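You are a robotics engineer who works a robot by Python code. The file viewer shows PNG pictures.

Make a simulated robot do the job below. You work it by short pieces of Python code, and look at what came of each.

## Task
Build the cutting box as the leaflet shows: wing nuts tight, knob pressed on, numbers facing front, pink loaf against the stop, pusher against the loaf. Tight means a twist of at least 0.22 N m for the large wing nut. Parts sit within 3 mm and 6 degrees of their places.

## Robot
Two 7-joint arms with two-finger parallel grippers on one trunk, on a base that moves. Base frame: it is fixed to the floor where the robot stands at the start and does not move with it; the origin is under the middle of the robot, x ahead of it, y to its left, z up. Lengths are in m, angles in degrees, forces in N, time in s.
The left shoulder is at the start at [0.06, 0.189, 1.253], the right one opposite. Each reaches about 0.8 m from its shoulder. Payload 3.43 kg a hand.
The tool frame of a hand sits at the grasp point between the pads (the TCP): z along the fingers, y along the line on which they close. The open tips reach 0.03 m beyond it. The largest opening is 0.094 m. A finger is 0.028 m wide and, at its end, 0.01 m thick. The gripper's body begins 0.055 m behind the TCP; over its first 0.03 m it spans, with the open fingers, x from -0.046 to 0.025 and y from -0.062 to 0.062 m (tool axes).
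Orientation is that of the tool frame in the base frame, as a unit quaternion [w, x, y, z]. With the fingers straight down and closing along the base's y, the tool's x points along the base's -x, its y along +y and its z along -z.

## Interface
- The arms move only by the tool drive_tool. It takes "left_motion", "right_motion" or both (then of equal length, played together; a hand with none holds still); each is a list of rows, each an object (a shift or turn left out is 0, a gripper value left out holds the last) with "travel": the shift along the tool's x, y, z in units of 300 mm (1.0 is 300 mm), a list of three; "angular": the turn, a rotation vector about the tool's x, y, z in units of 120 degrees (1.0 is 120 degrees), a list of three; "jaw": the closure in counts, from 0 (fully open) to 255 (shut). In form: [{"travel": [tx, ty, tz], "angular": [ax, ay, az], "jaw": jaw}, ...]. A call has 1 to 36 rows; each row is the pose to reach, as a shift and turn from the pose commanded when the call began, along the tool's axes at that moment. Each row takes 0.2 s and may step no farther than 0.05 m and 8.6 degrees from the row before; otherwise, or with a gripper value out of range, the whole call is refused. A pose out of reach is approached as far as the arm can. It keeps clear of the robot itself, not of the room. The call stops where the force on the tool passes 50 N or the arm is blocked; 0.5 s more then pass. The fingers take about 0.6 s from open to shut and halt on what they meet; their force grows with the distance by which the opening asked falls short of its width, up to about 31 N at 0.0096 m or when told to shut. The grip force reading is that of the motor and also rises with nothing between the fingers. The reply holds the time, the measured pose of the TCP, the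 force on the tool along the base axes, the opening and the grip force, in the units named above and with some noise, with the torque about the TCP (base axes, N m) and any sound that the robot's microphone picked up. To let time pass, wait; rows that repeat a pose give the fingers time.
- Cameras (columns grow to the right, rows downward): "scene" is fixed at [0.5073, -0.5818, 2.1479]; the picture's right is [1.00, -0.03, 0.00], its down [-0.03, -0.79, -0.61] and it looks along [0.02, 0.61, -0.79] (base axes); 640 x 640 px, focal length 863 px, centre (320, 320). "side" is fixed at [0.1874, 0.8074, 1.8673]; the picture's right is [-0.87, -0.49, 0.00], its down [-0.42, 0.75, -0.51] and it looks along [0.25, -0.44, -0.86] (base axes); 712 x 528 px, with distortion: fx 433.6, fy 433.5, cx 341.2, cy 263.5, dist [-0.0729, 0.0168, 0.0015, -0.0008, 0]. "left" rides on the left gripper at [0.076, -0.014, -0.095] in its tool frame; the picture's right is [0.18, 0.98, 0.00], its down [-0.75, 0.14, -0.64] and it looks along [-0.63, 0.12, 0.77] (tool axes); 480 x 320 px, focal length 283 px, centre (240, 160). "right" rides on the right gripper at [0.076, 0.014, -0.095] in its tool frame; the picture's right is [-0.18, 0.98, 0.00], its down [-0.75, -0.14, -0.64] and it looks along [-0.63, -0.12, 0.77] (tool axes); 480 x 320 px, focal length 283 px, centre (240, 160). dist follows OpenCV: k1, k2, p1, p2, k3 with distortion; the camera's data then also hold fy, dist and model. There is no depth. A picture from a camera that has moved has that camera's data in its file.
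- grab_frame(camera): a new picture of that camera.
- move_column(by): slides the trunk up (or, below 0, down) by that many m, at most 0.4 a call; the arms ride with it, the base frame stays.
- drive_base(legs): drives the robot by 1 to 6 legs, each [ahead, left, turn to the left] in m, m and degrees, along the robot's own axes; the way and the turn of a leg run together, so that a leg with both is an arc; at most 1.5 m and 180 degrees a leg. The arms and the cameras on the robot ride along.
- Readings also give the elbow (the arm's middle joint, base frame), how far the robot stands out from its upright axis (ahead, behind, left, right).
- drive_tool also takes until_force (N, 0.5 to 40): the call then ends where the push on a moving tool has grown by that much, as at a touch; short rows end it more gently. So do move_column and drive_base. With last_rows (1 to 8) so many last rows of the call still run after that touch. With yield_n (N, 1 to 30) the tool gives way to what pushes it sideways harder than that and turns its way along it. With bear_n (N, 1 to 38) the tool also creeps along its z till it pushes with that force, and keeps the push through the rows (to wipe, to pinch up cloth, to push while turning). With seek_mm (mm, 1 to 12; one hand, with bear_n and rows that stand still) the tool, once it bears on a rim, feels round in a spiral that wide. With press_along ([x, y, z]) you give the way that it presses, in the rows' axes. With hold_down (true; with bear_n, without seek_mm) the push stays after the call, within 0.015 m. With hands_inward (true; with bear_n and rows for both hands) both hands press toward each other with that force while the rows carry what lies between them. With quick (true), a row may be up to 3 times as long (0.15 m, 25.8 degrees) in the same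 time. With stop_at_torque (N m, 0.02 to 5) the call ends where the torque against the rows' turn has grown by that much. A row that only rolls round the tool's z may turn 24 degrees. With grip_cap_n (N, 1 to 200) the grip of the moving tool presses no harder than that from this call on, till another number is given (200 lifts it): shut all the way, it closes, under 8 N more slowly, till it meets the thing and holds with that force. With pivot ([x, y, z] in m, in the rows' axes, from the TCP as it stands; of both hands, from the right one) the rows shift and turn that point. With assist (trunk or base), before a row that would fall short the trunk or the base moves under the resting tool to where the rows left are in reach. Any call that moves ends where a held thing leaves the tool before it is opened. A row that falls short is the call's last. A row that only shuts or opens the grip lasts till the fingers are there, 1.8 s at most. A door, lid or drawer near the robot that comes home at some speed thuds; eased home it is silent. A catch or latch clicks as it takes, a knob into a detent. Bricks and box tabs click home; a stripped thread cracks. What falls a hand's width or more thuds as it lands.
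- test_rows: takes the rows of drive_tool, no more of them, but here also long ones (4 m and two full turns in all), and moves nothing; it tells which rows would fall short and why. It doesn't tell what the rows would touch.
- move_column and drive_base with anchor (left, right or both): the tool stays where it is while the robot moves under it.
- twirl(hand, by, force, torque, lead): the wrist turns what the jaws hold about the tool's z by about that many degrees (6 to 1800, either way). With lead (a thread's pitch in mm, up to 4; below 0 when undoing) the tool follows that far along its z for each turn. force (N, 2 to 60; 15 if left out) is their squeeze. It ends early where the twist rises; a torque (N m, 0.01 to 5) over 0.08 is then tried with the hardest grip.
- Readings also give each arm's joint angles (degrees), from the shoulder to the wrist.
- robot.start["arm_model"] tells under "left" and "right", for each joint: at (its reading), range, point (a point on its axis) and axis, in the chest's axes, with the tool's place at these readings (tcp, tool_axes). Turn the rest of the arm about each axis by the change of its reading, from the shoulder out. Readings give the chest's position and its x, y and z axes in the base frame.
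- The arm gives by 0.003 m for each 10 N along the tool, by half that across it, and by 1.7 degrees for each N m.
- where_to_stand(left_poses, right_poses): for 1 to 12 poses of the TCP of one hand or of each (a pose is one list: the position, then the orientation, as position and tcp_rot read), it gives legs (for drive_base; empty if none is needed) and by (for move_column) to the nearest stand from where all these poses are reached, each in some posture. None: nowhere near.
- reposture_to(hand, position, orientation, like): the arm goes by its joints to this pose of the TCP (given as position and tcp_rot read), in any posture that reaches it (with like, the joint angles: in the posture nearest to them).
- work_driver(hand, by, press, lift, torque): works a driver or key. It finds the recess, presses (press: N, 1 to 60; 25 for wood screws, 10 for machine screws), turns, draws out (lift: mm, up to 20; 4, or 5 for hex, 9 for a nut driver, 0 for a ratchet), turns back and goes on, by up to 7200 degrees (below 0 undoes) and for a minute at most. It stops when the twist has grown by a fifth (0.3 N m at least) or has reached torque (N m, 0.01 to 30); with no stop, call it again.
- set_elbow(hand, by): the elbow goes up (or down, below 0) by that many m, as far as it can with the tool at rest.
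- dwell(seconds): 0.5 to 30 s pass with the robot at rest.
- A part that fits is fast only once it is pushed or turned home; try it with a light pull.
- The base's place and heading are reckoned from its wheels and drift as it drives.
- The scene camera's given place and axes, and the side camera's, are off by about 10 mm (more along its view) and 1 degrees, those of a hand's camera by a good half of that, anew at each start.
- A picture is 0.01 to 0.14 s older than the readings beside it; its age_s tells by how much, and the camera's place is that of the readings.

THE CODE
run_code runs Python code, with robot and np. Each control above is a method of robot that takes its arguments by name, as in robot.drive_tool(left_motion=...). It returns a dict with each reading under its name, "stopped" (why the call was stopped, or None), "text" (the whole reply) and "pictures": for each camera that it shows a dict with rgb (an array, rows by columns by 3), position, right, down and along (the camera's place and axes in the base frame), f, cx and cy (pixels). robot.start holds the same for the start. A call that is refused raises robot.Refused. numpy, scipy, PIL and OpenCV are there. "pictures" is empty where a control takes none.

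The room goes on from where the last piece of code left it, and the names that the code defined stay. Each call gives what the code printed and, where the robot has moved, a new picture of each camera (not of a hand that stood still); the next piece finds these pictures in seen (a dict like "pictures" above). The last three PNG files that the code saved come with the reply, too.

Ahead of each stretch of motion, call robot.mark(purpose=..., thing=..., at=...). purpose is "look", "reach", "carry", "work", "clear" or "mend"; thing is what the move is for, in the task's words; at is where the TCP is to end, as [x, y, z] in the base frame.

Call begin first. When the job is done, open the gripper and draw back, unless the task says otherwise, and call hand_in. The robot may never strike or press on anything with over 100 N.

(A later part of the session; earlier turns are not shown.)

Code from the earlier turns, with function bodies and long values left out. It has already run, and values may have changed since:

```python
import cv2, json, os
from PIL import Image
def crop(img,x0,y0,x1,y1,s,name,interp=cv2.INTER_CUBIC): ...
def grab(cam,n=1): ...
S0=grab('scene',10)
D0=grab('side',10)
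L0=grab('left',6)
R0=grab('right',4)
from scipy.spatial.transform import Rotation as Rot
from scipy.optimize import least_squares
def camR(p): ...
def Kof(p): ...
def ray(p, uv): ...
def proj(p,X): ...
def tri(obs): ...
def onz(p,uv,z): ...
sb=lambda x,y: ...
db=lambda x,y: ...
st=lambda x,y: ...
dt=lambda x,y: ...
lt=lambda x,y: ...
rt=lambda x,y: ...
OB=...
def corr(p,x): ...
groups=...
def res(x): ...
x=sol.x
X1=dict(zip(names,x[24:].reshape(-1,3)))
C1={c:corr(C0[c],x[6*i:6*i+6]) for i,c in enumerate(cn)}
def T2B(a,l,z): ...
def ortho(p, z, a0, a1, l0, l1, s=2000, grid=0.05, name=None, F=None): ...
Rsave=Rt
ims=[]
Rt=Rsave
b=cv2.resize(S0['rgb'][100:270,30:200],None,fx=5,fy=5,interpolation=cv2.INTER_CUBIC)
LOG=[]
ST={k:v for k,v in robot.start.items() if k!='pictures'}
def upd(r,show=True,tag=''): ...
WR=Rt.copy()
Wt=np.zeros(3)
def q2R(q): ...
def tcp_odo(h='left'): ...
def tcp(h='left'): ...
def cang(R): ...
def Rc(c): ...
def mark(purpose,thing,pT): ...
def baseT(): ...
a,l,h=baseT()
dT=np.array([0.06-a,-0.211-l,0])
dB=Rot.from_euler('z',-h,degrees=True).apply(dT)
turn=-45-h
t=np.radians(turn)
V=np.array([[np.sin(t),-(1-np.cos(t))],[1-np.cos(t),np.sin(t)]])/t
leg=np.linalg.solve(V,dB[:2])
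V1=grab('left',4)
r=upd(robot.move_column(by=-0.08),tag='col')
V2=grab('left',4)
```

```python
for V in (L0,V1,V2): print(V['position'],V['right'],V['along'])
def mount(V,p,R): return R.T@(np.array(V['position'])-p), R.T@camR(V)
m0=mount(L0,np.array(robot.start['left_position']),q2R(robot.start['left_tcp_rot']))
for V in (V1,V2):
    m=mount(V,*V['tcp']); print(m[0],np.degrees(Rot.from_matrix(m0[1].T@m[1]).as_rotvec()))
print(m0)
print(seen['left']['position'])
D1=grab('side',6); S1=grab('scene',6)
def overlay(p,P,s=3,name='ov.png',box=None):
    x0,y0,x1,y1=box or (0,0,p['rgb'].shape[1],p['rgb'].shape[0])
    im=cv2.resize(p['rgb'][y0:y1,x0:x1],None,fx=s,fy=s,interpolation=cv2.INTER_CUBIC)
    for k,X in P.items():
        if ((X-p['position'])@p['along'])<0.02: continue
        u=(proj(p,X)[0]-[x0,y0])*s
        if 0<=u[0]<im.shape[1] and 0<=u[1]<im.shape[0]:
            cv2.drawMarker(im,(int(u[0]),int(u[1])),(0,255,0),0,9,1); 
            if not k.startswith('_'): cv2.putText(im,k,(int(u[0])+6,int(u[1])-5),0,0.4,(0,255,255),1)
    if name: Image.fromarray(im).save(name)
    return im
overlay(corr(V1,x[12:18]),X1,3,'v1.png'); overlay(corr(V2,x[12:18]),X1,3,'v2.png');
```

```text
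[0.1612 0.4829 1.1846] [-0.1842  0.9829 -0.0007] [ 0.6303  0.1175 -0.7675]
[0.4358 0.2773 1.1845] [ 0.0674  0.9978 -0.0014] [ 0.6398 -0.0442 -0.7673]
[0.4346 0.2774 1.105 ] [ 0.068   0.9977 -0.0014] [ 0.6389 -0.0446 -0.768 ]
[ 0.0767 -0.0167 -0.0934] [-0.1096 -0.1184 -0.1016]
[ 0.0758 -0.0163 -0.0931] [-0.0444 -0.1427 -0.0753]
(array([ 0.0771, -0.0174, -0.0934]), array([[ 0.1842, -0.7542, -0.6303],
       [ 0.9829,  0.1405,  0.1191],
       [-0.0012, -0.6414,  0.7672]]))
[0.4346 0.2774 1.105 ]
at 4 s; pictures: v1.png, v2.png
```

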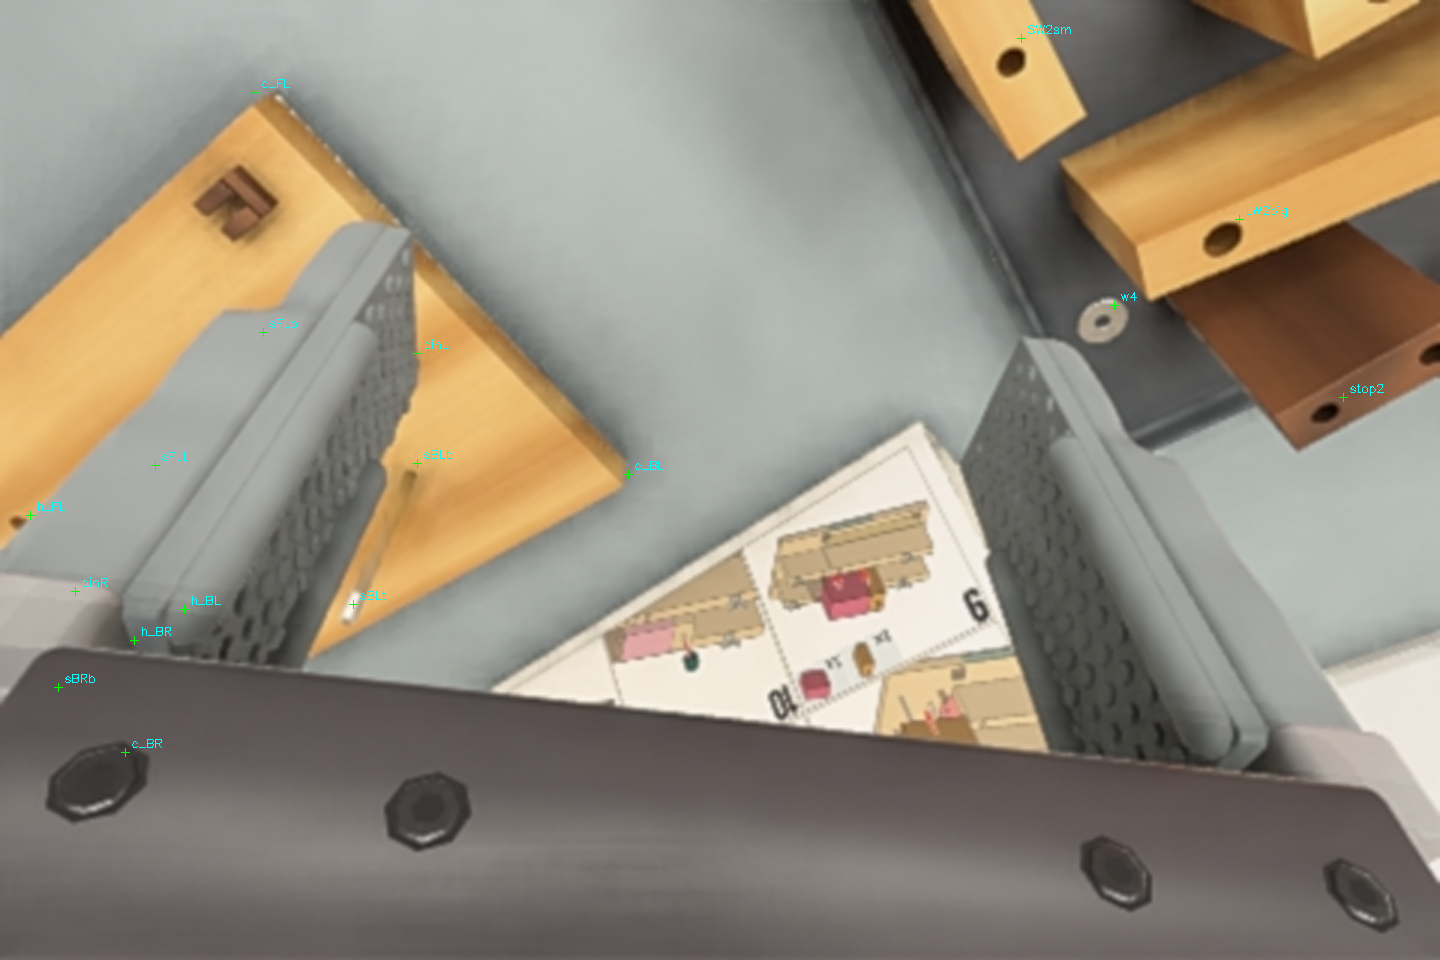

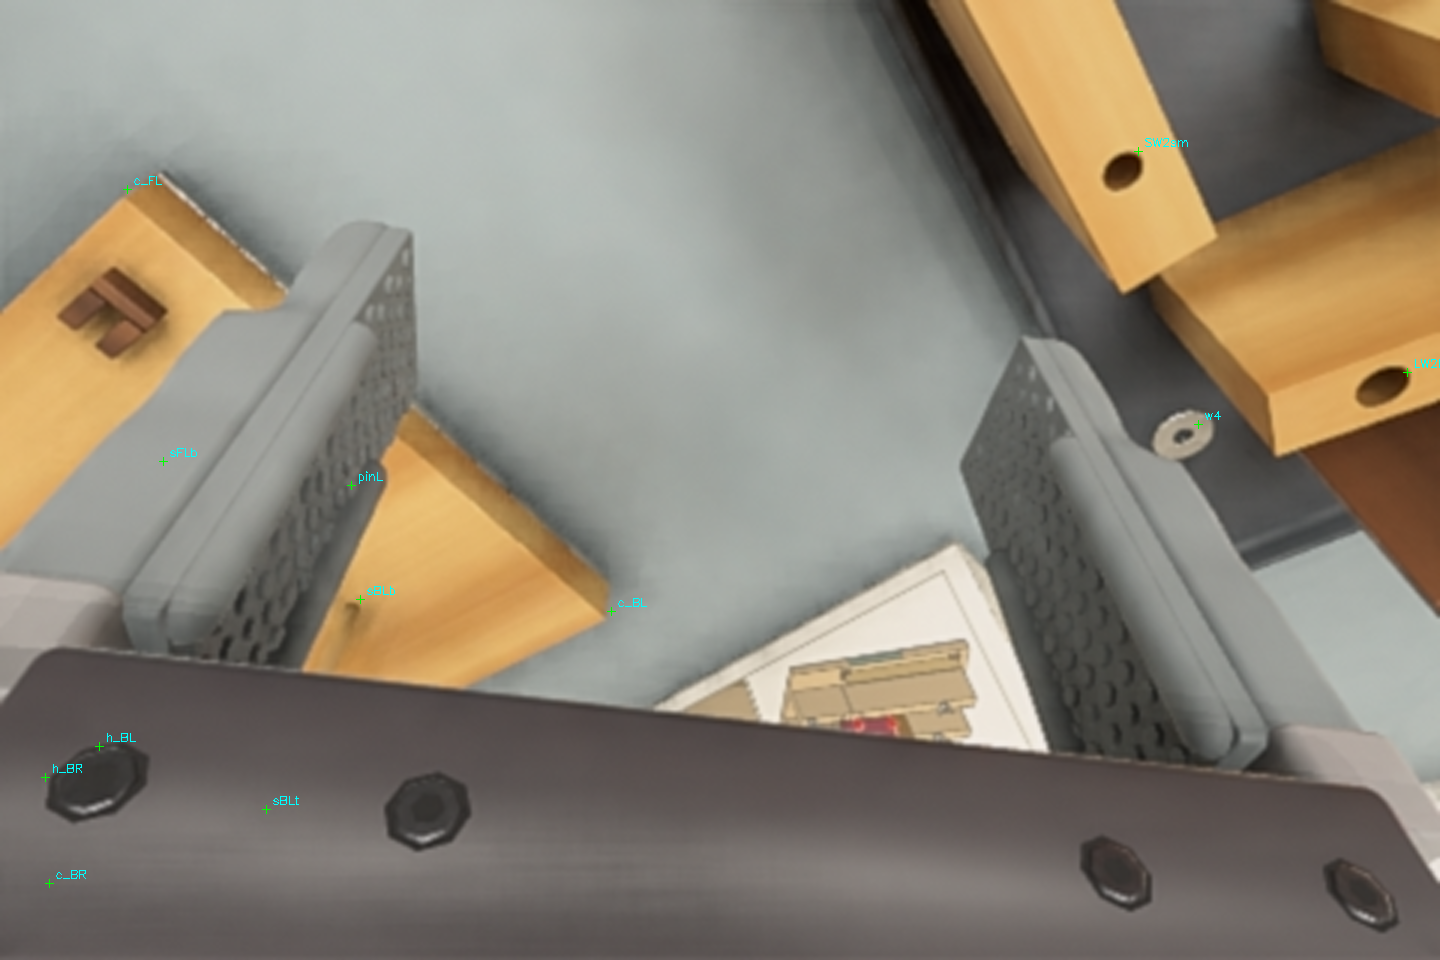

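```python
def zoom(p,box,s,name=None,step=10,gain=1.0):
    x0,y0,x1,y1=box
    im=cv2.resize(p['rgb'][y0:y1,x0:x1],None,fx=s,fy=s,interpolation=cv2.INTER_CUBIC)
    if gain!=1.0:
        f=im.astype(np.float32); m=f.mean(); im=np.clip((f-m)*gain+128,0,255).astype(np.uint8)
    for u in range((x0//step+1)*step,x1,step):
        cv2.line(im,((u-x0)*s,0),((u-x0)*s,6),(255,0,0),1); cv2.putText(im,str(u),((u-x0)*s-12,18),0,0.4,(255,0,0),1)
    for v in range((y0//step+1)*step,y1,step):
        cv2.line(im,(0,(v-y0)*s),(6,(v-y0)*s),(255,0,0),1); cv2.putText(im,str(v),(8,(v-y0)*s+4),0,0.4,(255,0,0),1)
    if name: Image.fromarray(im).save(name)
    return im
a=zoom(L0,(90,60,160,170),10); b=zoom(L0,(305,100,375,210),10)
Image.fromarray(np.hstack([a,b])).save('f.png')
a=zoom(V2,(90,60,160,170),10); b=zoom(V2,(305,100,375,210),10)
Image.fromarray(np.hstack([a,b])).save('f2.png')
Mg=(np.array([0.076,-0.014,-0.095]),Rot.from_matrix([m0[1],mount(V1,*V1['tcp'])[1],mount(V2,*V2['tcp'])[1]]).mean().as_matrix())
pm={'position':Mg[0],'right':Mg[1][:,0],'down':Mg[1][:,1],'along':Mg[1][:,2],'f':282.9,'cx':240.,'cy':160.}
print(Mg[1].T)
for y in (-0.047,0.047):
    for xx in (0.014,-0.014): print(xx,y,proj(pm,[xx,y,0.03]))
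zoom(D1,(355,325,420,475),8,'d.png');
```

```text
[[ 0.184   0.9829  0.0006]
 [-0.7535  0.1414 -0.6421]
 [-0.6312  0.1177  0.7666]]
0.014 -0.047 [[145.5332  77.5286]]
-0.014 -0.047 [[146.9593 127.45  ]]
0.014 0.047 [[336.7748 110.4062]]
-0.014 0.047 [[316.9532 153.236 ]]
at 4 s; pictures: f.png, f2.png, d.png
```

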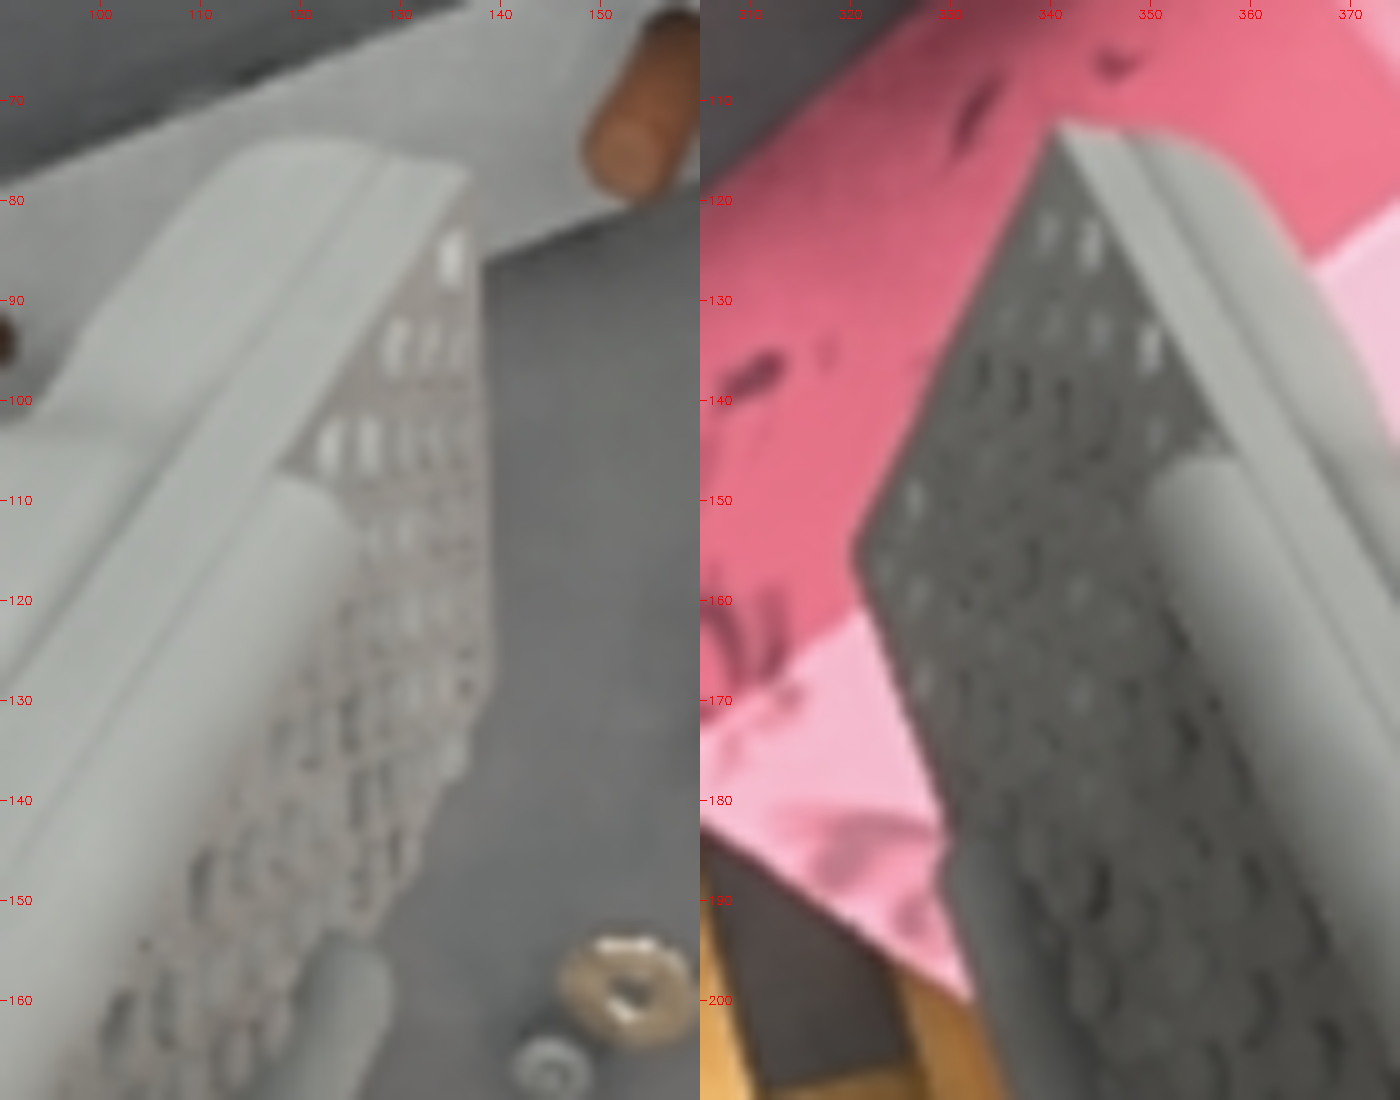

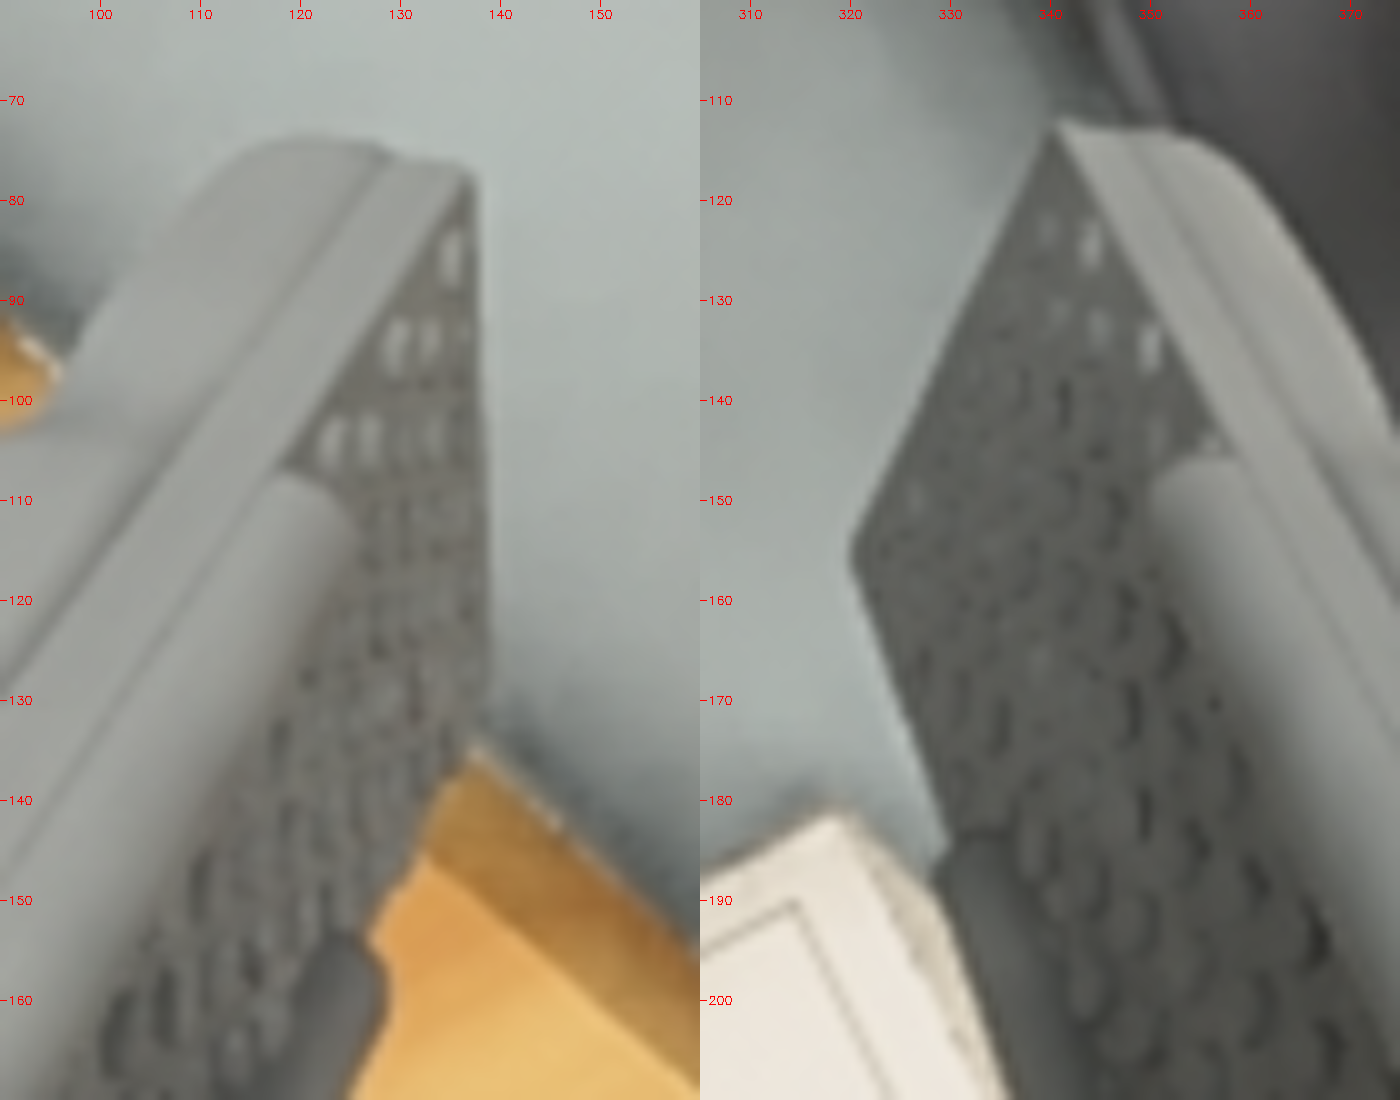

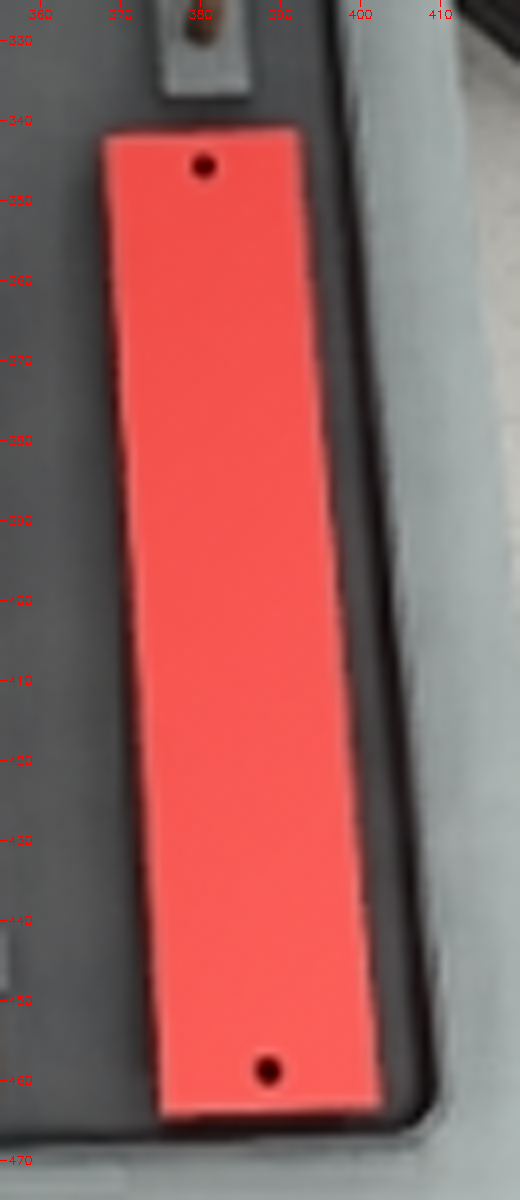

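```python
VIEWS={'S0':dict(cam='scene',pic=S0),'D0':dict(cam='side',pic=D0),'R0':dict(cam='right',pic=R0),'L0':dict(cam='left',pic=L0,stand=0),'V1':dict(cam='left',pic=V1,stand=1),'V2':dict(cam='left',pic=V2,stand=1)}
vm={'scene':'S0','side':'D0','left':'L0','right':'R0'}
OBS=[(vm[c],k,np.array(uv,float),0.4 if not k.startswith(('loaf','knob','dw','g')) else 1.0) for c,k,uv in OB]
PT={k:Rt.T@v for k,v in X1.items()}
GROUPS=[list(g) for g in groups]
TIPS=[((0.014,-1,0.0939),(137.3,76.8)),((-0.014,-1,0.0939),(139.2,128.5)),((0.014,1,0.0939),(340.5,111.7)),((-0.014,1,0.0939),(320.0,155.5))]
CAL={'scene':x[0:6].copy(),'side':x[6:12].copy(),'left':x[12:18].copy(),'right':x[18:24].copy(),'tip':np.zeros(3)}
DRIFT={0:np.zeros(3),1:np.zeros(3)}; DPRI={0:(np.zeros(3),np.array([1e-4,1e-4,1e-4])),1:(np.zeros(3),np.array([.004,.004,.006]))}
VN={}; STAND=1; EXTRA=[]
def Rz(a): c,s=np.cos(a),np.sin(a); return np.array([[c,-s,0],[s,c,0],[0,0,1.]])
PIV=np.array([0.5,0,0.])
def standW(d):   # odo -> T :  x_T = A@x_odo + b
    Q=Rz(d[2]); return Q@Rt.T, PIV-Q@PIV+np.array([d[0],d[1],0])
def rv(v): return cv2.Rodrigues(np.asarray(v,float))[0]
def viewpose(v,cal,dr,vn):
    if '_R' not in v: v['_R']=camR(v['pic'])
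    p=np.array(v['pic']['position'],float);R=v['_R']
    A,b=standW(dr[v['stand']] if 'stand' in v else np.zeros(3))
    c=cal[v['cam']]; p=A@(p+R@c[:3])+b; R=A@R@rv(c[3:])
    if vn is not None: p=p+vn[:3]; R=rv(vn[3:])@R
    return p,R
def mk(pic,p,R):
    q=dict(pic); q['position']=p; q['right'],q['down'],q['along']=R.T; return q
def cam(name,noise=True): v=VIEWS[name]; return mk(v['pic'],*viewpose(v,CAL,DRIFT,VN.get(name) if noise else None))
def camtool(cal=None):
    c=(cal or CAL)['left']; return mk(pm,Mg[0]+Mg[1]@c[:3],Mg[1]@rv(c[3:]))
def fastproj(pic,p,R,X):
    c=(X-p)@R; x=c[:,0]/c[:,2]; y=c[:,1]/c[:,2]
    if 'dist' in pic:
        k1,k2,p1,p2,k3=pic['dist']; r2=x*x+y*y; g=1+k1*r2+k2*r2**2
        x,y=x*g+2*p1*x*y+p2*(r2+2*x*x), y*g+p1*(r2+2*y*y)+2*p2*x*y
    return np.stack([pic['f']*x+pic['cx'],pic.get('fy',pic['f'])*y+pic['cy']],1)
SV=np.r_[[0.0004]*3,[np.radians(0.05)]*3]
def BA(show=True):
    global PT
    vs=sorted(set(o[0] for o in OBS)); ps=sorted(set(o[1] for o in OBS)); hv=[v for v in vs if VIEWS[v]['cam']=='left']; sts=sorted(DRIFT)
    for k in ps:
        if k not in PT: PT[k]=tri([(cam(o[0]),o[2]) for o in OBS if o[1]==k])[0]
    blocks=[('c',c) for c in('scene','side','left','right','tip')]+[('d',s) for s in sts]+[('v',v) for v in hv]+[('p',k) for k in ps]
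    val={'c':CAL,'d':DRIFT,'v':VN,'p':PT}
    for v in hv: VN.setdefault(v,np.zeros(6))
    off={};n=0
    for t,k in blocks: off[t,k]=slice(n,n+len(val[t][k])); n+=len(val[t][k])
    x=np.concatenate([val[t][k] for t,k in blocks])
    F=[]  # (blocks, fn)
    for v in vs:
        ob=[o for o in OBS if o[0]==v]; V=VIEWS[v]; uv=np.array([o[2] for o in ob]); sg=np.array([o[3] for o in ob])[:,None]
        bl=[('c',V['cam'])]+([('d',V['stand']),('v',v)] if V['cam']=='left' else [])+[('p',k) for k in set(o[1] for o in ob)]
        def fn(x,V=V,v=v,ob=ob,uv=uv,sg=sg):
            left=V['cam']=='left'
            p,R=viewpose(V,{V['cam']:x[off['c',V['cam']]]},{V['stand']:x[off['d',V['stand']]]} if left else None,x[off['v',v]] if left else None)
            return ((fastproj(V['pic'],p,R,np.array([x[off['p',o[1]]] for o in ob]))-uv)/sg).ravel()
        F.append((bl,fn,True,(v,ob)))
    for c in('scene','side','left','right'):
        s=(1 if c in('scene','side') else 0.55)*np.r_[0.007,0.007,0.012,[np.radians(0.7)]*3]
        F.append(([('c',c)],lambda x,c=c,s=s:x[off['c',c]]/s,False,None))
    F.append(([('c','tip')],lambda x:x[off['c','tip']]/np.array([0.0005,0.002,0.001]),False,None))
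    def tipfn(x):
        t=x[off['c','tip']]; ct=camtool({'left':x[off['c','left']]})
        X=np.array([[a+np.sign(a)*t[0],s*(w/2+t[1]),0.03+t[2]] for (a,s,w),_ in TIPS])
        return ((proj(ct,X)-np.array([u for _,u in TIPS]))/0.7).ravel()
    F.append(([('c','tip'),('c','left')],tipfn,False,'tips'))
    for s in sts: F.append(([('d',s)],lambda x,s=s:(x[off['d',s]]-DPRI[s][0])/DPRI[s][1],False,None))
    for v in hv: F.append(([('v',v)],lambda x,v=v:x[off['v',v]]/SV,False,None))
    for g in GROUPS:
        g=[k for k in g if k in ps]
        if len(g)>1:
            def gf(x,g=g): z=np.array([x[off['p',k]][2] for k in g]); return (z-z.mean())/0.0002
            F.append(([('p',k) for k in g],gf,False,None))
    for ks,f in EXTRA:
        if all(k in ps for k in ks): F.append(([('p',k) for k in ks],lambda x,ks=ks,f=f:np.atleast_1d(f(*[x[off['p',k]] for k in ks])),False,None))
    for k in ps: F.append(([('p',k)],lambda x,k=k,p0=PT[k].copy():(x[off['p',k]]-p0)/0.05,False,None))
    for it in range(6):
        H=np.zeros((n,n));g=np.zeros(n)
        for bl,fn,rob,_ in F:
            r=fn(x); idx=np.concatenate([np.arange(off[b].start,off[b].stop) for b in bl]); J=np.zeros((len(r),len(idx)))
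            for j,i in enumerate(idx):
                x[i]+=1e-6; J[:,j]=(fn(x)-r)/1e-6; x[i]-=1e-6
            w=1/np.sqrt(1+(r/2)**2) if rob else np.ones(len(r))
            H[np.ix_(idx,idx)]+=J.T@(J*w[:,None]); g[idx]+=J.T@(r*w)
        dx=-np.linalg.solve(H,g); x+=dx
        if np.abs(dx).max()<2e-6: break
    sd=np.sqrt(np.diag(np.linalg.inv(H)))
    for t,k in blocks: val[t][k]=x[off[t,k]].copy()
    global SD; SD={b:sd[off[b]] for b in blocks}
    setstand(STAND)
    if show:
        for c in('scene','side','left'): print(c,(CAL[c][:3]*1e3).round(1),np.degrees(CAL[c][3:]).round(2),'+-',(SD['c',c][:3]*1e3).round(1),np.degrees(SD['c',c][3:]).round(2))
        print('tip',(CAL['tip']*1e3).round(1),tipfn(x).round(1),'cam in tool',camtool()['position'])
        print('drift',{s:np.r_[DRIFT[s][:2]*1e3,np.degrees(DRIFT[s][2])].round(2) for s in sts[-3:]})
        for v in hv[-3:]: print(v,(VN[v][:3]*1e3).round(2),np.degrees(VN[v][3:]).round(3))
        for bl,fn,rob,info in F:
            if rob:
                r=fn(x).reshape(-1,2); bad=[(o[1],(rr*o[3]).round(1)) for o,rr in zip(info[1],r) if np.abs(rr).max()>2]
                if bad: print('  bad',info[0],bad)
def setstand(s):
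    global WR,Wt
    A,b=standW(DRIFT[s]); WR=A.T; Wt=-A.T@b
def add(v,d,s=0.4,scale=1):
    global OBS
    for k,uv in d.items():
        OBS=[o for o in OBS if not(o[0]==v and o[1]==k)]; OBS.append((v,k,np.array(uv,float)/scale,s))
add('V1',{'c_FL':(256,104),'c_BL':(621,484),'SW2sm':(1011,62),'LW2big':(1222,239),'w4':(1102,321),'stop2':(1325,412),'h_FL':(18,522),'sBLb':(412,474)},0.5,3)
add('V2',{'c_FL':(129,196),'c_BL':(605,617),'SW2sm':(1122,171),'LW2big':(1383,386),'w4':(1183,435)},0.5,3)
add('D0',{'linR':(380.4,345.7),'linL':(388.5,458.8),'linFR':(392.3,341.0)})
BA()
for k in('linL','linR','linFR','linBR','pinL','pinR','h_FL','c_FL','w4'): print(k,PT[k],SD['p',k])

def toolpose(pic=None):
    pic=pic or robot.grab_frame(camera='left')['pictures']['left']
    R=camR(pic)@Mg[1].T; p=np.array(pic['position'])-R@Mg[0]
    return WR.T@(p-Wt),WR.T@R
def jaw(w): return int(round(np.clip(255*(1-w/0.094),0,255)))
def mkrows(p0,R0,poses,jaws=None):
    rows=[];prev=np.zeros(3)
    for i,(p,R) in enumerate(poses):
        v=Rot.from_matrix(R0.T@R).as_rotvec(); n=np.linalg.norm(v)
        if n>1e-6:
            alt=v*(1-2*np.pi/n)
            if np.linalg.norm(alt-prev)<np.linalg.norm(v-prev): v=alt
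        prev=v
        row={'travel':[float(t) for t in R0.T@(p-p0)/0.3],'angular':[float(t) for t in np.degrees(v)/120]}
        if jaws is not None and jaws[i] is not None: row['jaw']=int(jaws[i])
        rows.append(row)
    return rows
JAW=0
def path(wps,w=None,vmax=0.04,wmax=8.0,rad=0.04,jspan=(0.1,0.8),start=None,Rend=None):
    # wps: [(a,l,z,c)], c continuous from the present heading (None = keep)
    p0,R0=start or toolpose(); c0=cang(R0)
    P=[np.r_[p0,c0]]
    for q in wps: P.append(np.array([q[0],q[1],q[2],P[-1][3] if q[3] is None else q[3]],float))
    sc=np.array([1,1,1,vmax/wmax]); P=[q*sc for q in P]; D=[P[0]]
    for i in range(1,len(P)-1):
        a,b=P[i-1]-P[i],P[i+1]-P[i]; la,lb=np.linalg.norm(a[:3])+1e-9,np.linalg.norm(b[:3])+1e-9
        A=P[i]+a*min(0.5,rad/la);B=P[i]+b*min(0.5,rad/lb)
        D+=list(np.linspace(D[-1],A,20)[1:])+[(1-t)**2*A+2*t*(1-t)*P[i]+t*t*B for t in np.linspace(0,1,20)[1:]]
    D+=list(np.linspace(D[-1],P[-1],20)[1:]); D=np.array(D); d=np.diff(D,axis=0)
    s=np.r_[0,np.cumsum(np.maximum(np.linalg.norm(d[:,:3],axis=1),np.abs(d[:,3]))+1e-9)]; L=s[-1]
    n=2
    while True:
        v=np.minimum(np.minimum(np.arange(n)+0.6,(n-np.arange(n)-0.5))/2.5,1)
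        if L*v.max()/v.sum()<=vmax: break
        n+=1
    u=np.cumsum(v)/v.sum(); Q=np.array([np.interp(u*L,s,D[:,k]) for k in range(4)]).T/sc
    e0=Rot.from_matrix(Rc(c0).T@R0).as_rotvec(); e1=np.zeros(3) if Rend is None else np.array(Rend)
    poses=[(q[:3],Rc(q[3])@rv(e0*(1-t)+e1*t)) for q,t in zip(Q,u)]
    jaws=None
    if w is not None:
        j1=jaw(w); jaws=[round(JAW+(j1-JAW)*np.clip((t-jspan[0])/(jspan[1]-jspan[0]),0,1)) for t in u]
    return mkrows(p0,R0,poses,jaws)
def run(rows,tag='',**kw):
    global JAW
    for rr in rows:
        if 'jaw' in rr: JAW=rr['jaw']
    r=upd(robot.drive_tool(left_motion=rows,**kw),tag=tag)
    p,R=toolpose(); print('    cam-derived',p,'c %.2f tilt'%cang(R),np.degrees(R[:2,2]).round(2),'rows',len(rows)); return r
def snap(name,n=3):
    VIEWS[name]=dict(cam='left',pic=grab('left',n),stand=STAND,w=ST['left_grip_width'],read=tcp_odo()); return cam(name)
print(toolpose(),tcp())
rows=path([(0.52,0.16,1.0,108),(0.469,0.378,0.965,90)],w=0.068)
print(len(rows),robot.test_rows(left_motion=rows)['text'])
```

```text
scene [ 2.8 -7.2 -4.4] [0.31 0.8  0.34] +- [4.8 4.  6.5] [0.14 0.17 0.18]
side [-0.5  1.7  1.5] [-0.3   0.19 -0.06] +- [3.9 2.5 4. ] [0.11 0.21 0.18]
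left [-0.4  0.2  2.9] [0.43 0.47 0.04] +- [0.5 0.8 2.7] [0.17 0.17 0.13]
tip [ 0.1  2.  -0.3] [-0.  -0.2  0.2 -0.3  0.1  0.3 -0.3  0.2] cam in tool [ 0.0739 -0.014  -0.0929]
drift {0: array([ 0., -0., -0.]), 1: array([-3.42,  1.86,  0.46])}
L0 [ 0.05 -0.03  0.12] [-0.013 -0.012  0.001]
V1 [-0.26  0.12 -0.19] [0.028 0.027 0.011]
V2 [ 0.22 -0.1   0.1 ] [-0.008 -0.015 -0.002]
linL [0.4694 0.505  0.8848] [0.0019 0.0015 0.0033]
linR [0.4703 0.2558 0.8847] [0.0016 0.001  0.003 ]
linFR [0.4426 0.2458 0.885 ] [0.0016 0.001  0.003 ]
linBR [0.4994 0.2466 0.8854] [0.0017 0.001  0.0029]
pinL [ 0.5961 -0.1861  0.8871] [0.0023 0.0024 0.003 ]
pinR [ 0.5954 -0.4348  0.8868] [0.0028 0.0033 0.0031]
h_FL [ 0.5547 -0.4055  0.8845] [0.0026 0.0032 0.0027]
c_FL [ 0.4975 -0.1564  0.8844] [0.0021 0.0022 0.0027]
w4 [0.7467 0.0535 0.8688] [0.0025 0.0017 0.0028]
(array([ 0.5754, -0.025 ,  1.0098]), array([[-0.7101,  0.7041, -0.0022],
       [ 0.7041,  0.7101,  0.0005],
       [ 0.0019, -0.0012, -1.    ]])) (array([ 0.5769, -0.0232,  1.0117]), array([[-0.7104,  0.7038, -0.0016],
       [ 0.7038,  0.7104,  0.0012],
       [ 0.002 , -0.0003, -1.    ]]))
13 left hand would fall short: row 12, 13 (row 12: joint 6 at its end (1 is at the shoulder); short by 0.013 m and 1.0 degrees; the last pose is in reach with the trunk moved by 0.05 m; with assist the robot looks for a place from which the rows are in reach)
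at 4 s; pictures: scene, side
```

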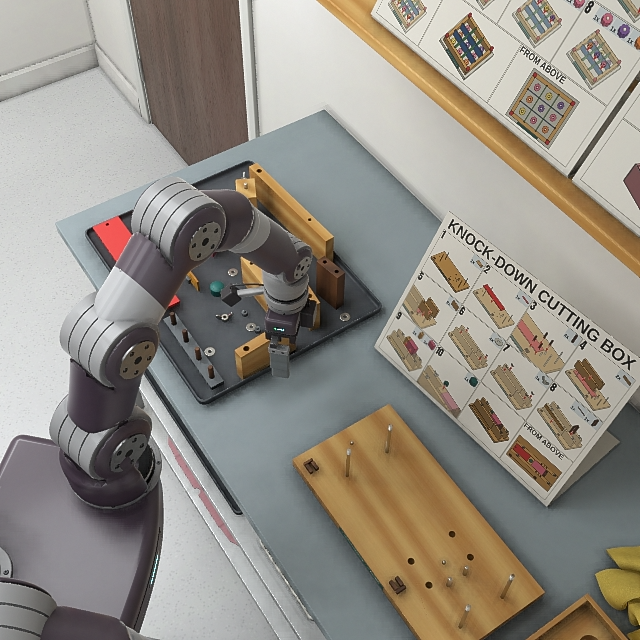

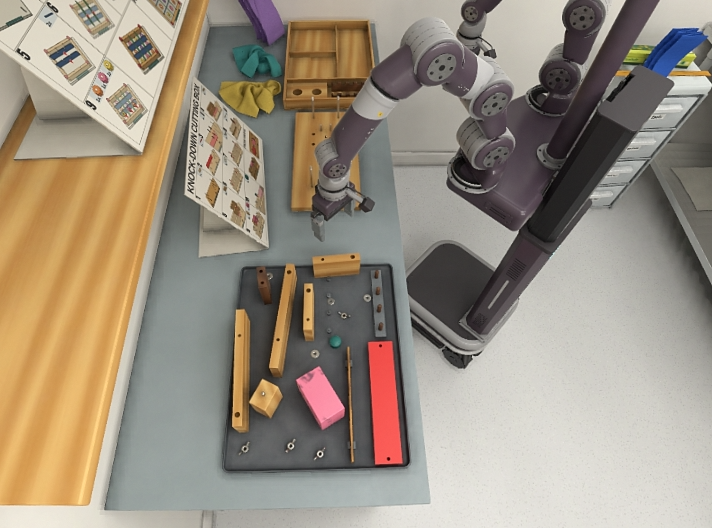

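```python
mark('reach','red liner strip',[0.470,0.378,0.965])
upd(robot.move_column(by=0.11,anchor='left'),tag='col'); print(toolpose()[0],ST['chest position'])
rows=path([(0.52,0.16,1.0,108),(0.470,0.378,0.965,90)],w=0.068)
t=robot.test_rows(left_motion=rows)['text']; print(t)
if 'short' not in t:
    run(rows,'to liner'); v=snap('V3'); print(ST['left_joint angles'])
    overlay(v,PT,3,'v.png')
```

```text
col | t 6.0 stop: None | T [ 0.5782 -0.0235  1.011 ] c 135.27 tilt [-0.09  0.07] F [-0.3  0.2  0.9] M [ 0.03  0.03 -0.02] w 0.0939 g 0.0 j7 -60.0
[ 0.5776 -0.0249  1.0088] [0.1582, -0.1487, 1.2798]
every row is in reach
to liner | t 9.1 stop: None | T [0.4698 0.3794 0.9703] c 90.00 tilt [ 0.06 -0.1 ] F [-0.3 -0.4  0.3] M [ 0.    0.   -0.01] w 0.0681 g 0.0 j7 -154.6
    cam-derived [0.4681 0.3788 0.9681] c 90.01 tilt [0.16 0.02] rows 13
[109.4, 74.6, 5.4, 48.2, 0.2, 51.8, -154.6]
at 9 s; pictures: scene, right, left, side, v.png
```

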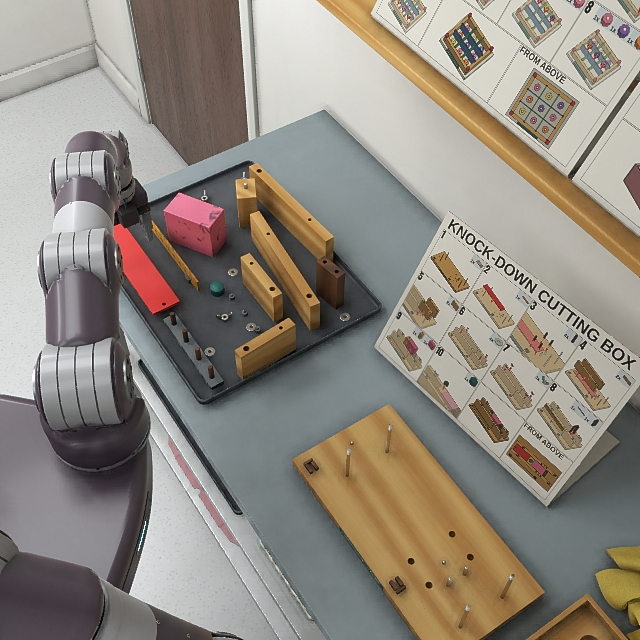

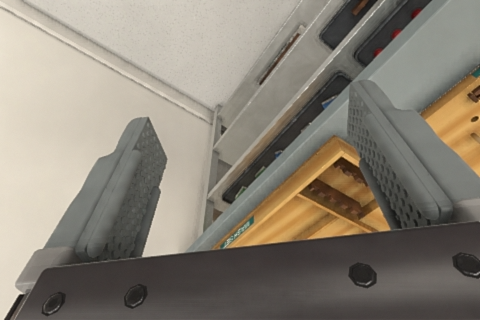

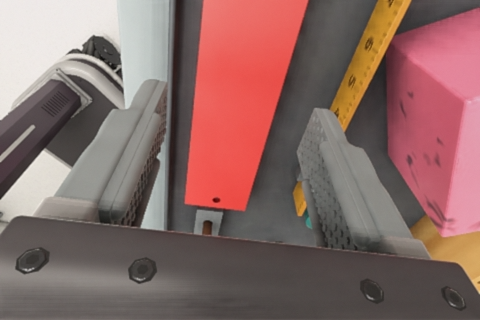

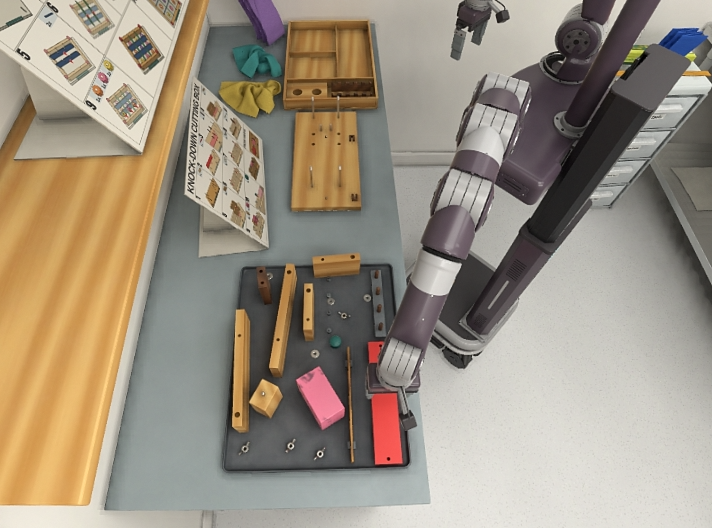

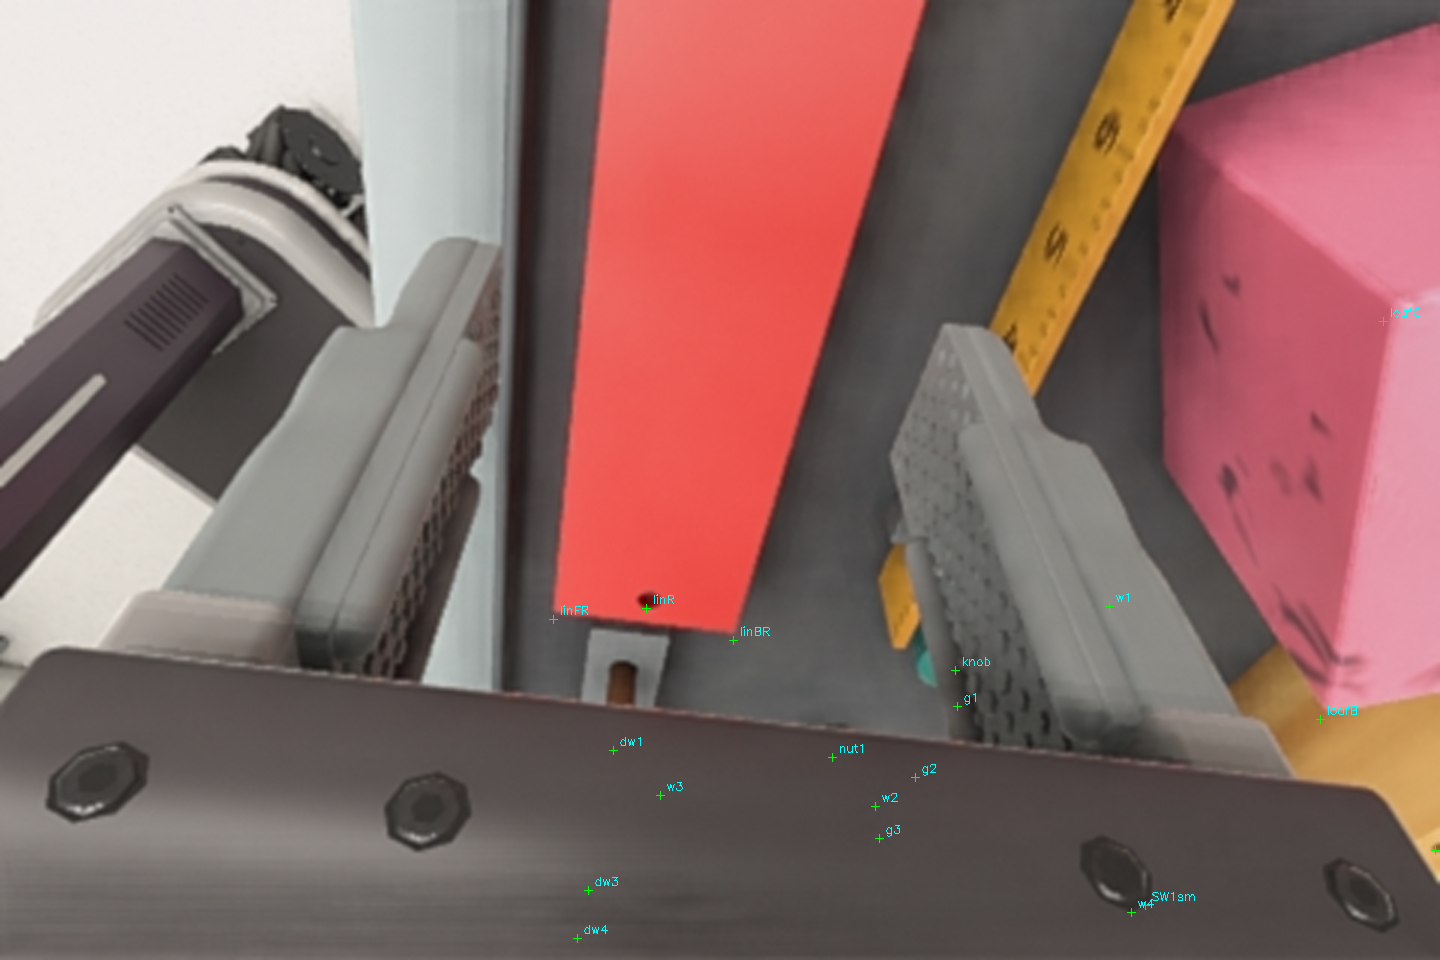

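```python
from scipy.ndimage import map_coordinates, gaussian_filter1d, gaussian_filter, label
def img(p): return p.get('f32',p['rgb'].astype(np.float32))
def samp(p,U):
    I=img(p); return np.stack([map_coordinates(I[...,c],[U[...,1]-0.5,U[...,0]-0.5],order=3,mode='nearest') for c in range(3)],-1)
def edgepts(p,C,N,hw=3):
    t=np.arange(-hw-1,hw+1.01,0.1); S=samp(p,C[:,None,:]+t[None,:,None]*N[:,None,:])
    S=S@np.array([[.299,.587,.114],[.3,-.25,-.05],[-.1,-.2,.3]]).T
    G=np.linalg.norm(gaussian_filter1d(S,5,axis=1,order=1),axis=2)[:,10:-10]; t=t[10:-10]
    i=G.argmax(1); return C+t[i][:,None]*N,G.max(1)*10
def fitline(p,a,b,hw=3,n=40,show=False):
    a,b=np.array(a,float),np.array(b,float); d=(b-a)/np.linalg.norm(b-a); nn=np.array([-d[1],d[0]])
    E,g=edgepts(p,np.linspace(a,b,n),np.tile(nn,(n,1)),hw); w=np.ones(n)
    for it in range(8):
        m=np.average(E,0,w); u,s,vt=np.linalg.svd((E-m)*np.sqrt(w)[:,None]); r=(E-m)@vt[1]; w=1/(1+(r/0.3)**2)
    if show: print('line mad',np.median(np.abs(r)).round(2),'g',np.median(g).round(1))
    return m+vt[0]*((a-m)@vt[0]), m+vt[0]*((b-m)@vt[0])
def isect(l1,l2):
    h=lambda l:np.cross(np.r_[l[0],1],np.r_[l[1],1]); q=np.cross(h(l1),h(l2)); return q[:2]/q[2]
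def fitcirc(p,X,r,hw=2.0,arc=None,fixr=False,it=3,show=False):
    # level circle near X (T frame) with radius r; returns pixel of its centre, centre on plane, radius
    X=np.array(X,float).copy(); an=np.linspace(0,2*np.pi,48,endpoint=False) if arc is None else np.radians(np.linspace(arc[0],arc[1],40))
    U=np.stack([np.cos(an),np.sin(an),0*an],1); T=np.stack([-np.sin(an),np.cos(an),0*an],1)
    for k in range(it):
        C=proj(p,X+r*U); D=proj(p,X+r*U+1e-5*T)-C; N=np.stack([D[:,1],-D[:,0]],1); N/=np.linalg.norm(N,axis=1)[:,None]
        E,g=edgepts(p,C,N,hw if k==0 else min(hw,1.2)); Q=np.array([onz(p,e,X[2]) for e in E])[:,:2]
        f=lambda v:(np.linalg.norm(Q-v[:2],axis=1)-(r if fixr else v[2]))/2e-4
        s=least_squares(f,np.r_[X[:2],r],loss='cauchy',x_scale=1e-3); X[:2]=s.x[:2]; r=r if fixr else s.x[2]
    if show: print('circ',X,'d %.2f mm'%(2e3*r),'mad %.2f mm'%(np.median(np.abs(s.fun))*0.2))
    return proj(p,X)[0],X,r
def blob(p,uv,rad,dark=True):
    t=np.arange(-rad,rad+.01,0.25); U=np.stack(np.meshgrid(uv[0]+t,uv[1]+t),-1); I=samp(p,U)@[.299,.587,.114]
    if not dark: I=-I
    rr=np.hypot(*np.meshgrid(t,t)); bg=np.median(I[rr>rad*0.85]); lo=I[rr<rad*0.6].min()
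    lab,n=label((I<bg-(bg-lo)*0.4)&(rr<rad)); i=np.unravel_index(np.where(rr<rad*0.6,I,1e9).argmin(),I.shape); m=lab==lab[i]
    return U[m].mean(0)
v=cam('V3')
lf=fitline(v,(203,5),(185.5,198),show=True); lb=fitline(v,(307,5),(247.5,205),show=True); le=fitline(v,(189,204),(242,210.5),show=True)
h=blob(v,(216,200),7); print(h,isect(lf,le),isect(lb,le))
add('V3',{'linFR':isect(lf,le),'linBR':isect(lb,le),'linR':h},0.25); add('V3',{'loafC':(1408/3,302/3),'loafB':(1327/3,708/3)},1.5)
l0=cam('L0'); a=fitline(l0,(180,31.5),(250,2),show=True); b=fitline(l0,(205,82),(425,3),show=True); e=fitline(l0,(178,37),(199,80),show=True)
add('L0',{'linFR':isect(a,e),'linBR':isect(b,e),'linR':blob(l0,(197,56),7)},0.25); print(isect(a,e),isect(b,e))
for vn in ('S0','D0','L0','V1','V2'):
    c=cam(vn)
    for o in [o for o in OBS if o[0]==vn and (o[1].startswith(('h_','LW','SW','stop')) or o[1] in('linL','linR'))]:
        if vn=='V1' and o[1]=='h_FL': continue
        rad=np.linalg.norm(proj(c,PT[o[1]]+0.008*c['right'])[0]-proj(c,PT[o[1]])[0])+0.8
        u=blob(c,o[2],rad)
        if np.abs(u-o[2]).max()<0.8: add(vn,{o[1]:u},0.25)
        else: print('skip',vn,o[1],u-o[2])
a=zoom(v,(135,70,205,180),10); b=zoom(v,(280,95,350,205),10); Image.fromarray(np.hstack([a,b])).save('f.png')
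BA()
v=cam('V3'); z=PT['linR'][2]
for k in('linL','linR','linFR','linBR','pinL','pinR','h_FL','c_FL','w4'): print(k,PT[k],SD['p',k])
print([onz(v,u,z) for u in lf+lb]); print(toolpose()[0])
```

```text
line mad 0.08 g 32.9
line mad 0.08 g 38.0
line mad 0.12 g 37.8
[216.4095 200.1857] [184.432  203.9679] [244.8687 211.0609]
line mad 0.12 g 31.9
line mad 0.04 g 37.1
line mad 0.03 g 45.7
[175.2796  33.1132] [199.8426  83.7843]
skip D0 linR [1.1152 0.7664]
scene [  5.2  -6.7 -12.2] [0.28 0.82 0.28] +- [4.3 3.2 3.9] [0.11 0.15 0.15]
side [-1.8  1.1 -2.2] [-0.31  0.15 -0.1 ] +- [3.4 2.1 2.7] [0.09 0.18 0.15]
left [-0.5 -0.1  4.4] [0.42 0.52 0.06] +- [0.4 0.8 2.2] [0.15 0.14 0.1 ]
tip [-0.1  1.5 -0.2] [-0.1 -0.3  0.1 -0.2  0.   0.3 -0.3  0.2] cam in tool [ 0.0732 -0.014  -0.0916]
drift {0: array([ 0.,  0., -0.]), 1: array([-2.47,  0.01,  0.53])}
V1 [-0.29  0.19 -0.05] [0.025 0.025 0.006]
V2 [ 0.22 -0.08  0.01] [-0.003 -0.013  0.002]
V3 [ 0.04 -0.11 -0.04] [-0.007 -0.002  0.007]
linL [0.4703 0.506  0.8822] [0.0014 0.0011 0.0023]
linR [0.4717 0.2554 0.882 ] [0.0013 0.0008 0.002 ]
linFR [0.4433 0.2449 0.8823] [0.0013 0.0008 0.002 ]
linBR [0.5005 0.2454 0.8825] [0.0013 0.0008 0.002 ]
pinL [ 0.5984 -0.1892  0.8847] [0.002  0.0014 0.0024]
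pinR [ 0.5979 -0.4393  0.8843] [0.0024 0.0017 0.0025]
h_FL [ 0.557  -0.4097  0.8818] [0.0023 0.0016 0.0021]
c_FL [ 0.4992 -0.1594  0.8817] [0.0019 0.0011 0.0021]
w4 [0.7498 0.052  0.8659] [0.0017 0.0012 0.002 ]
[array([0.4422, 0.4131, 0.882 ]), array([0.4431, 0.253 , 0.882 ]), array([0.4995, 0.4241, 0.882 ]), array([0.5005, 0.2541, 0.882 ])]
[0.4686 0.377  0.9681]
at 9 s; pictures: f.png
```

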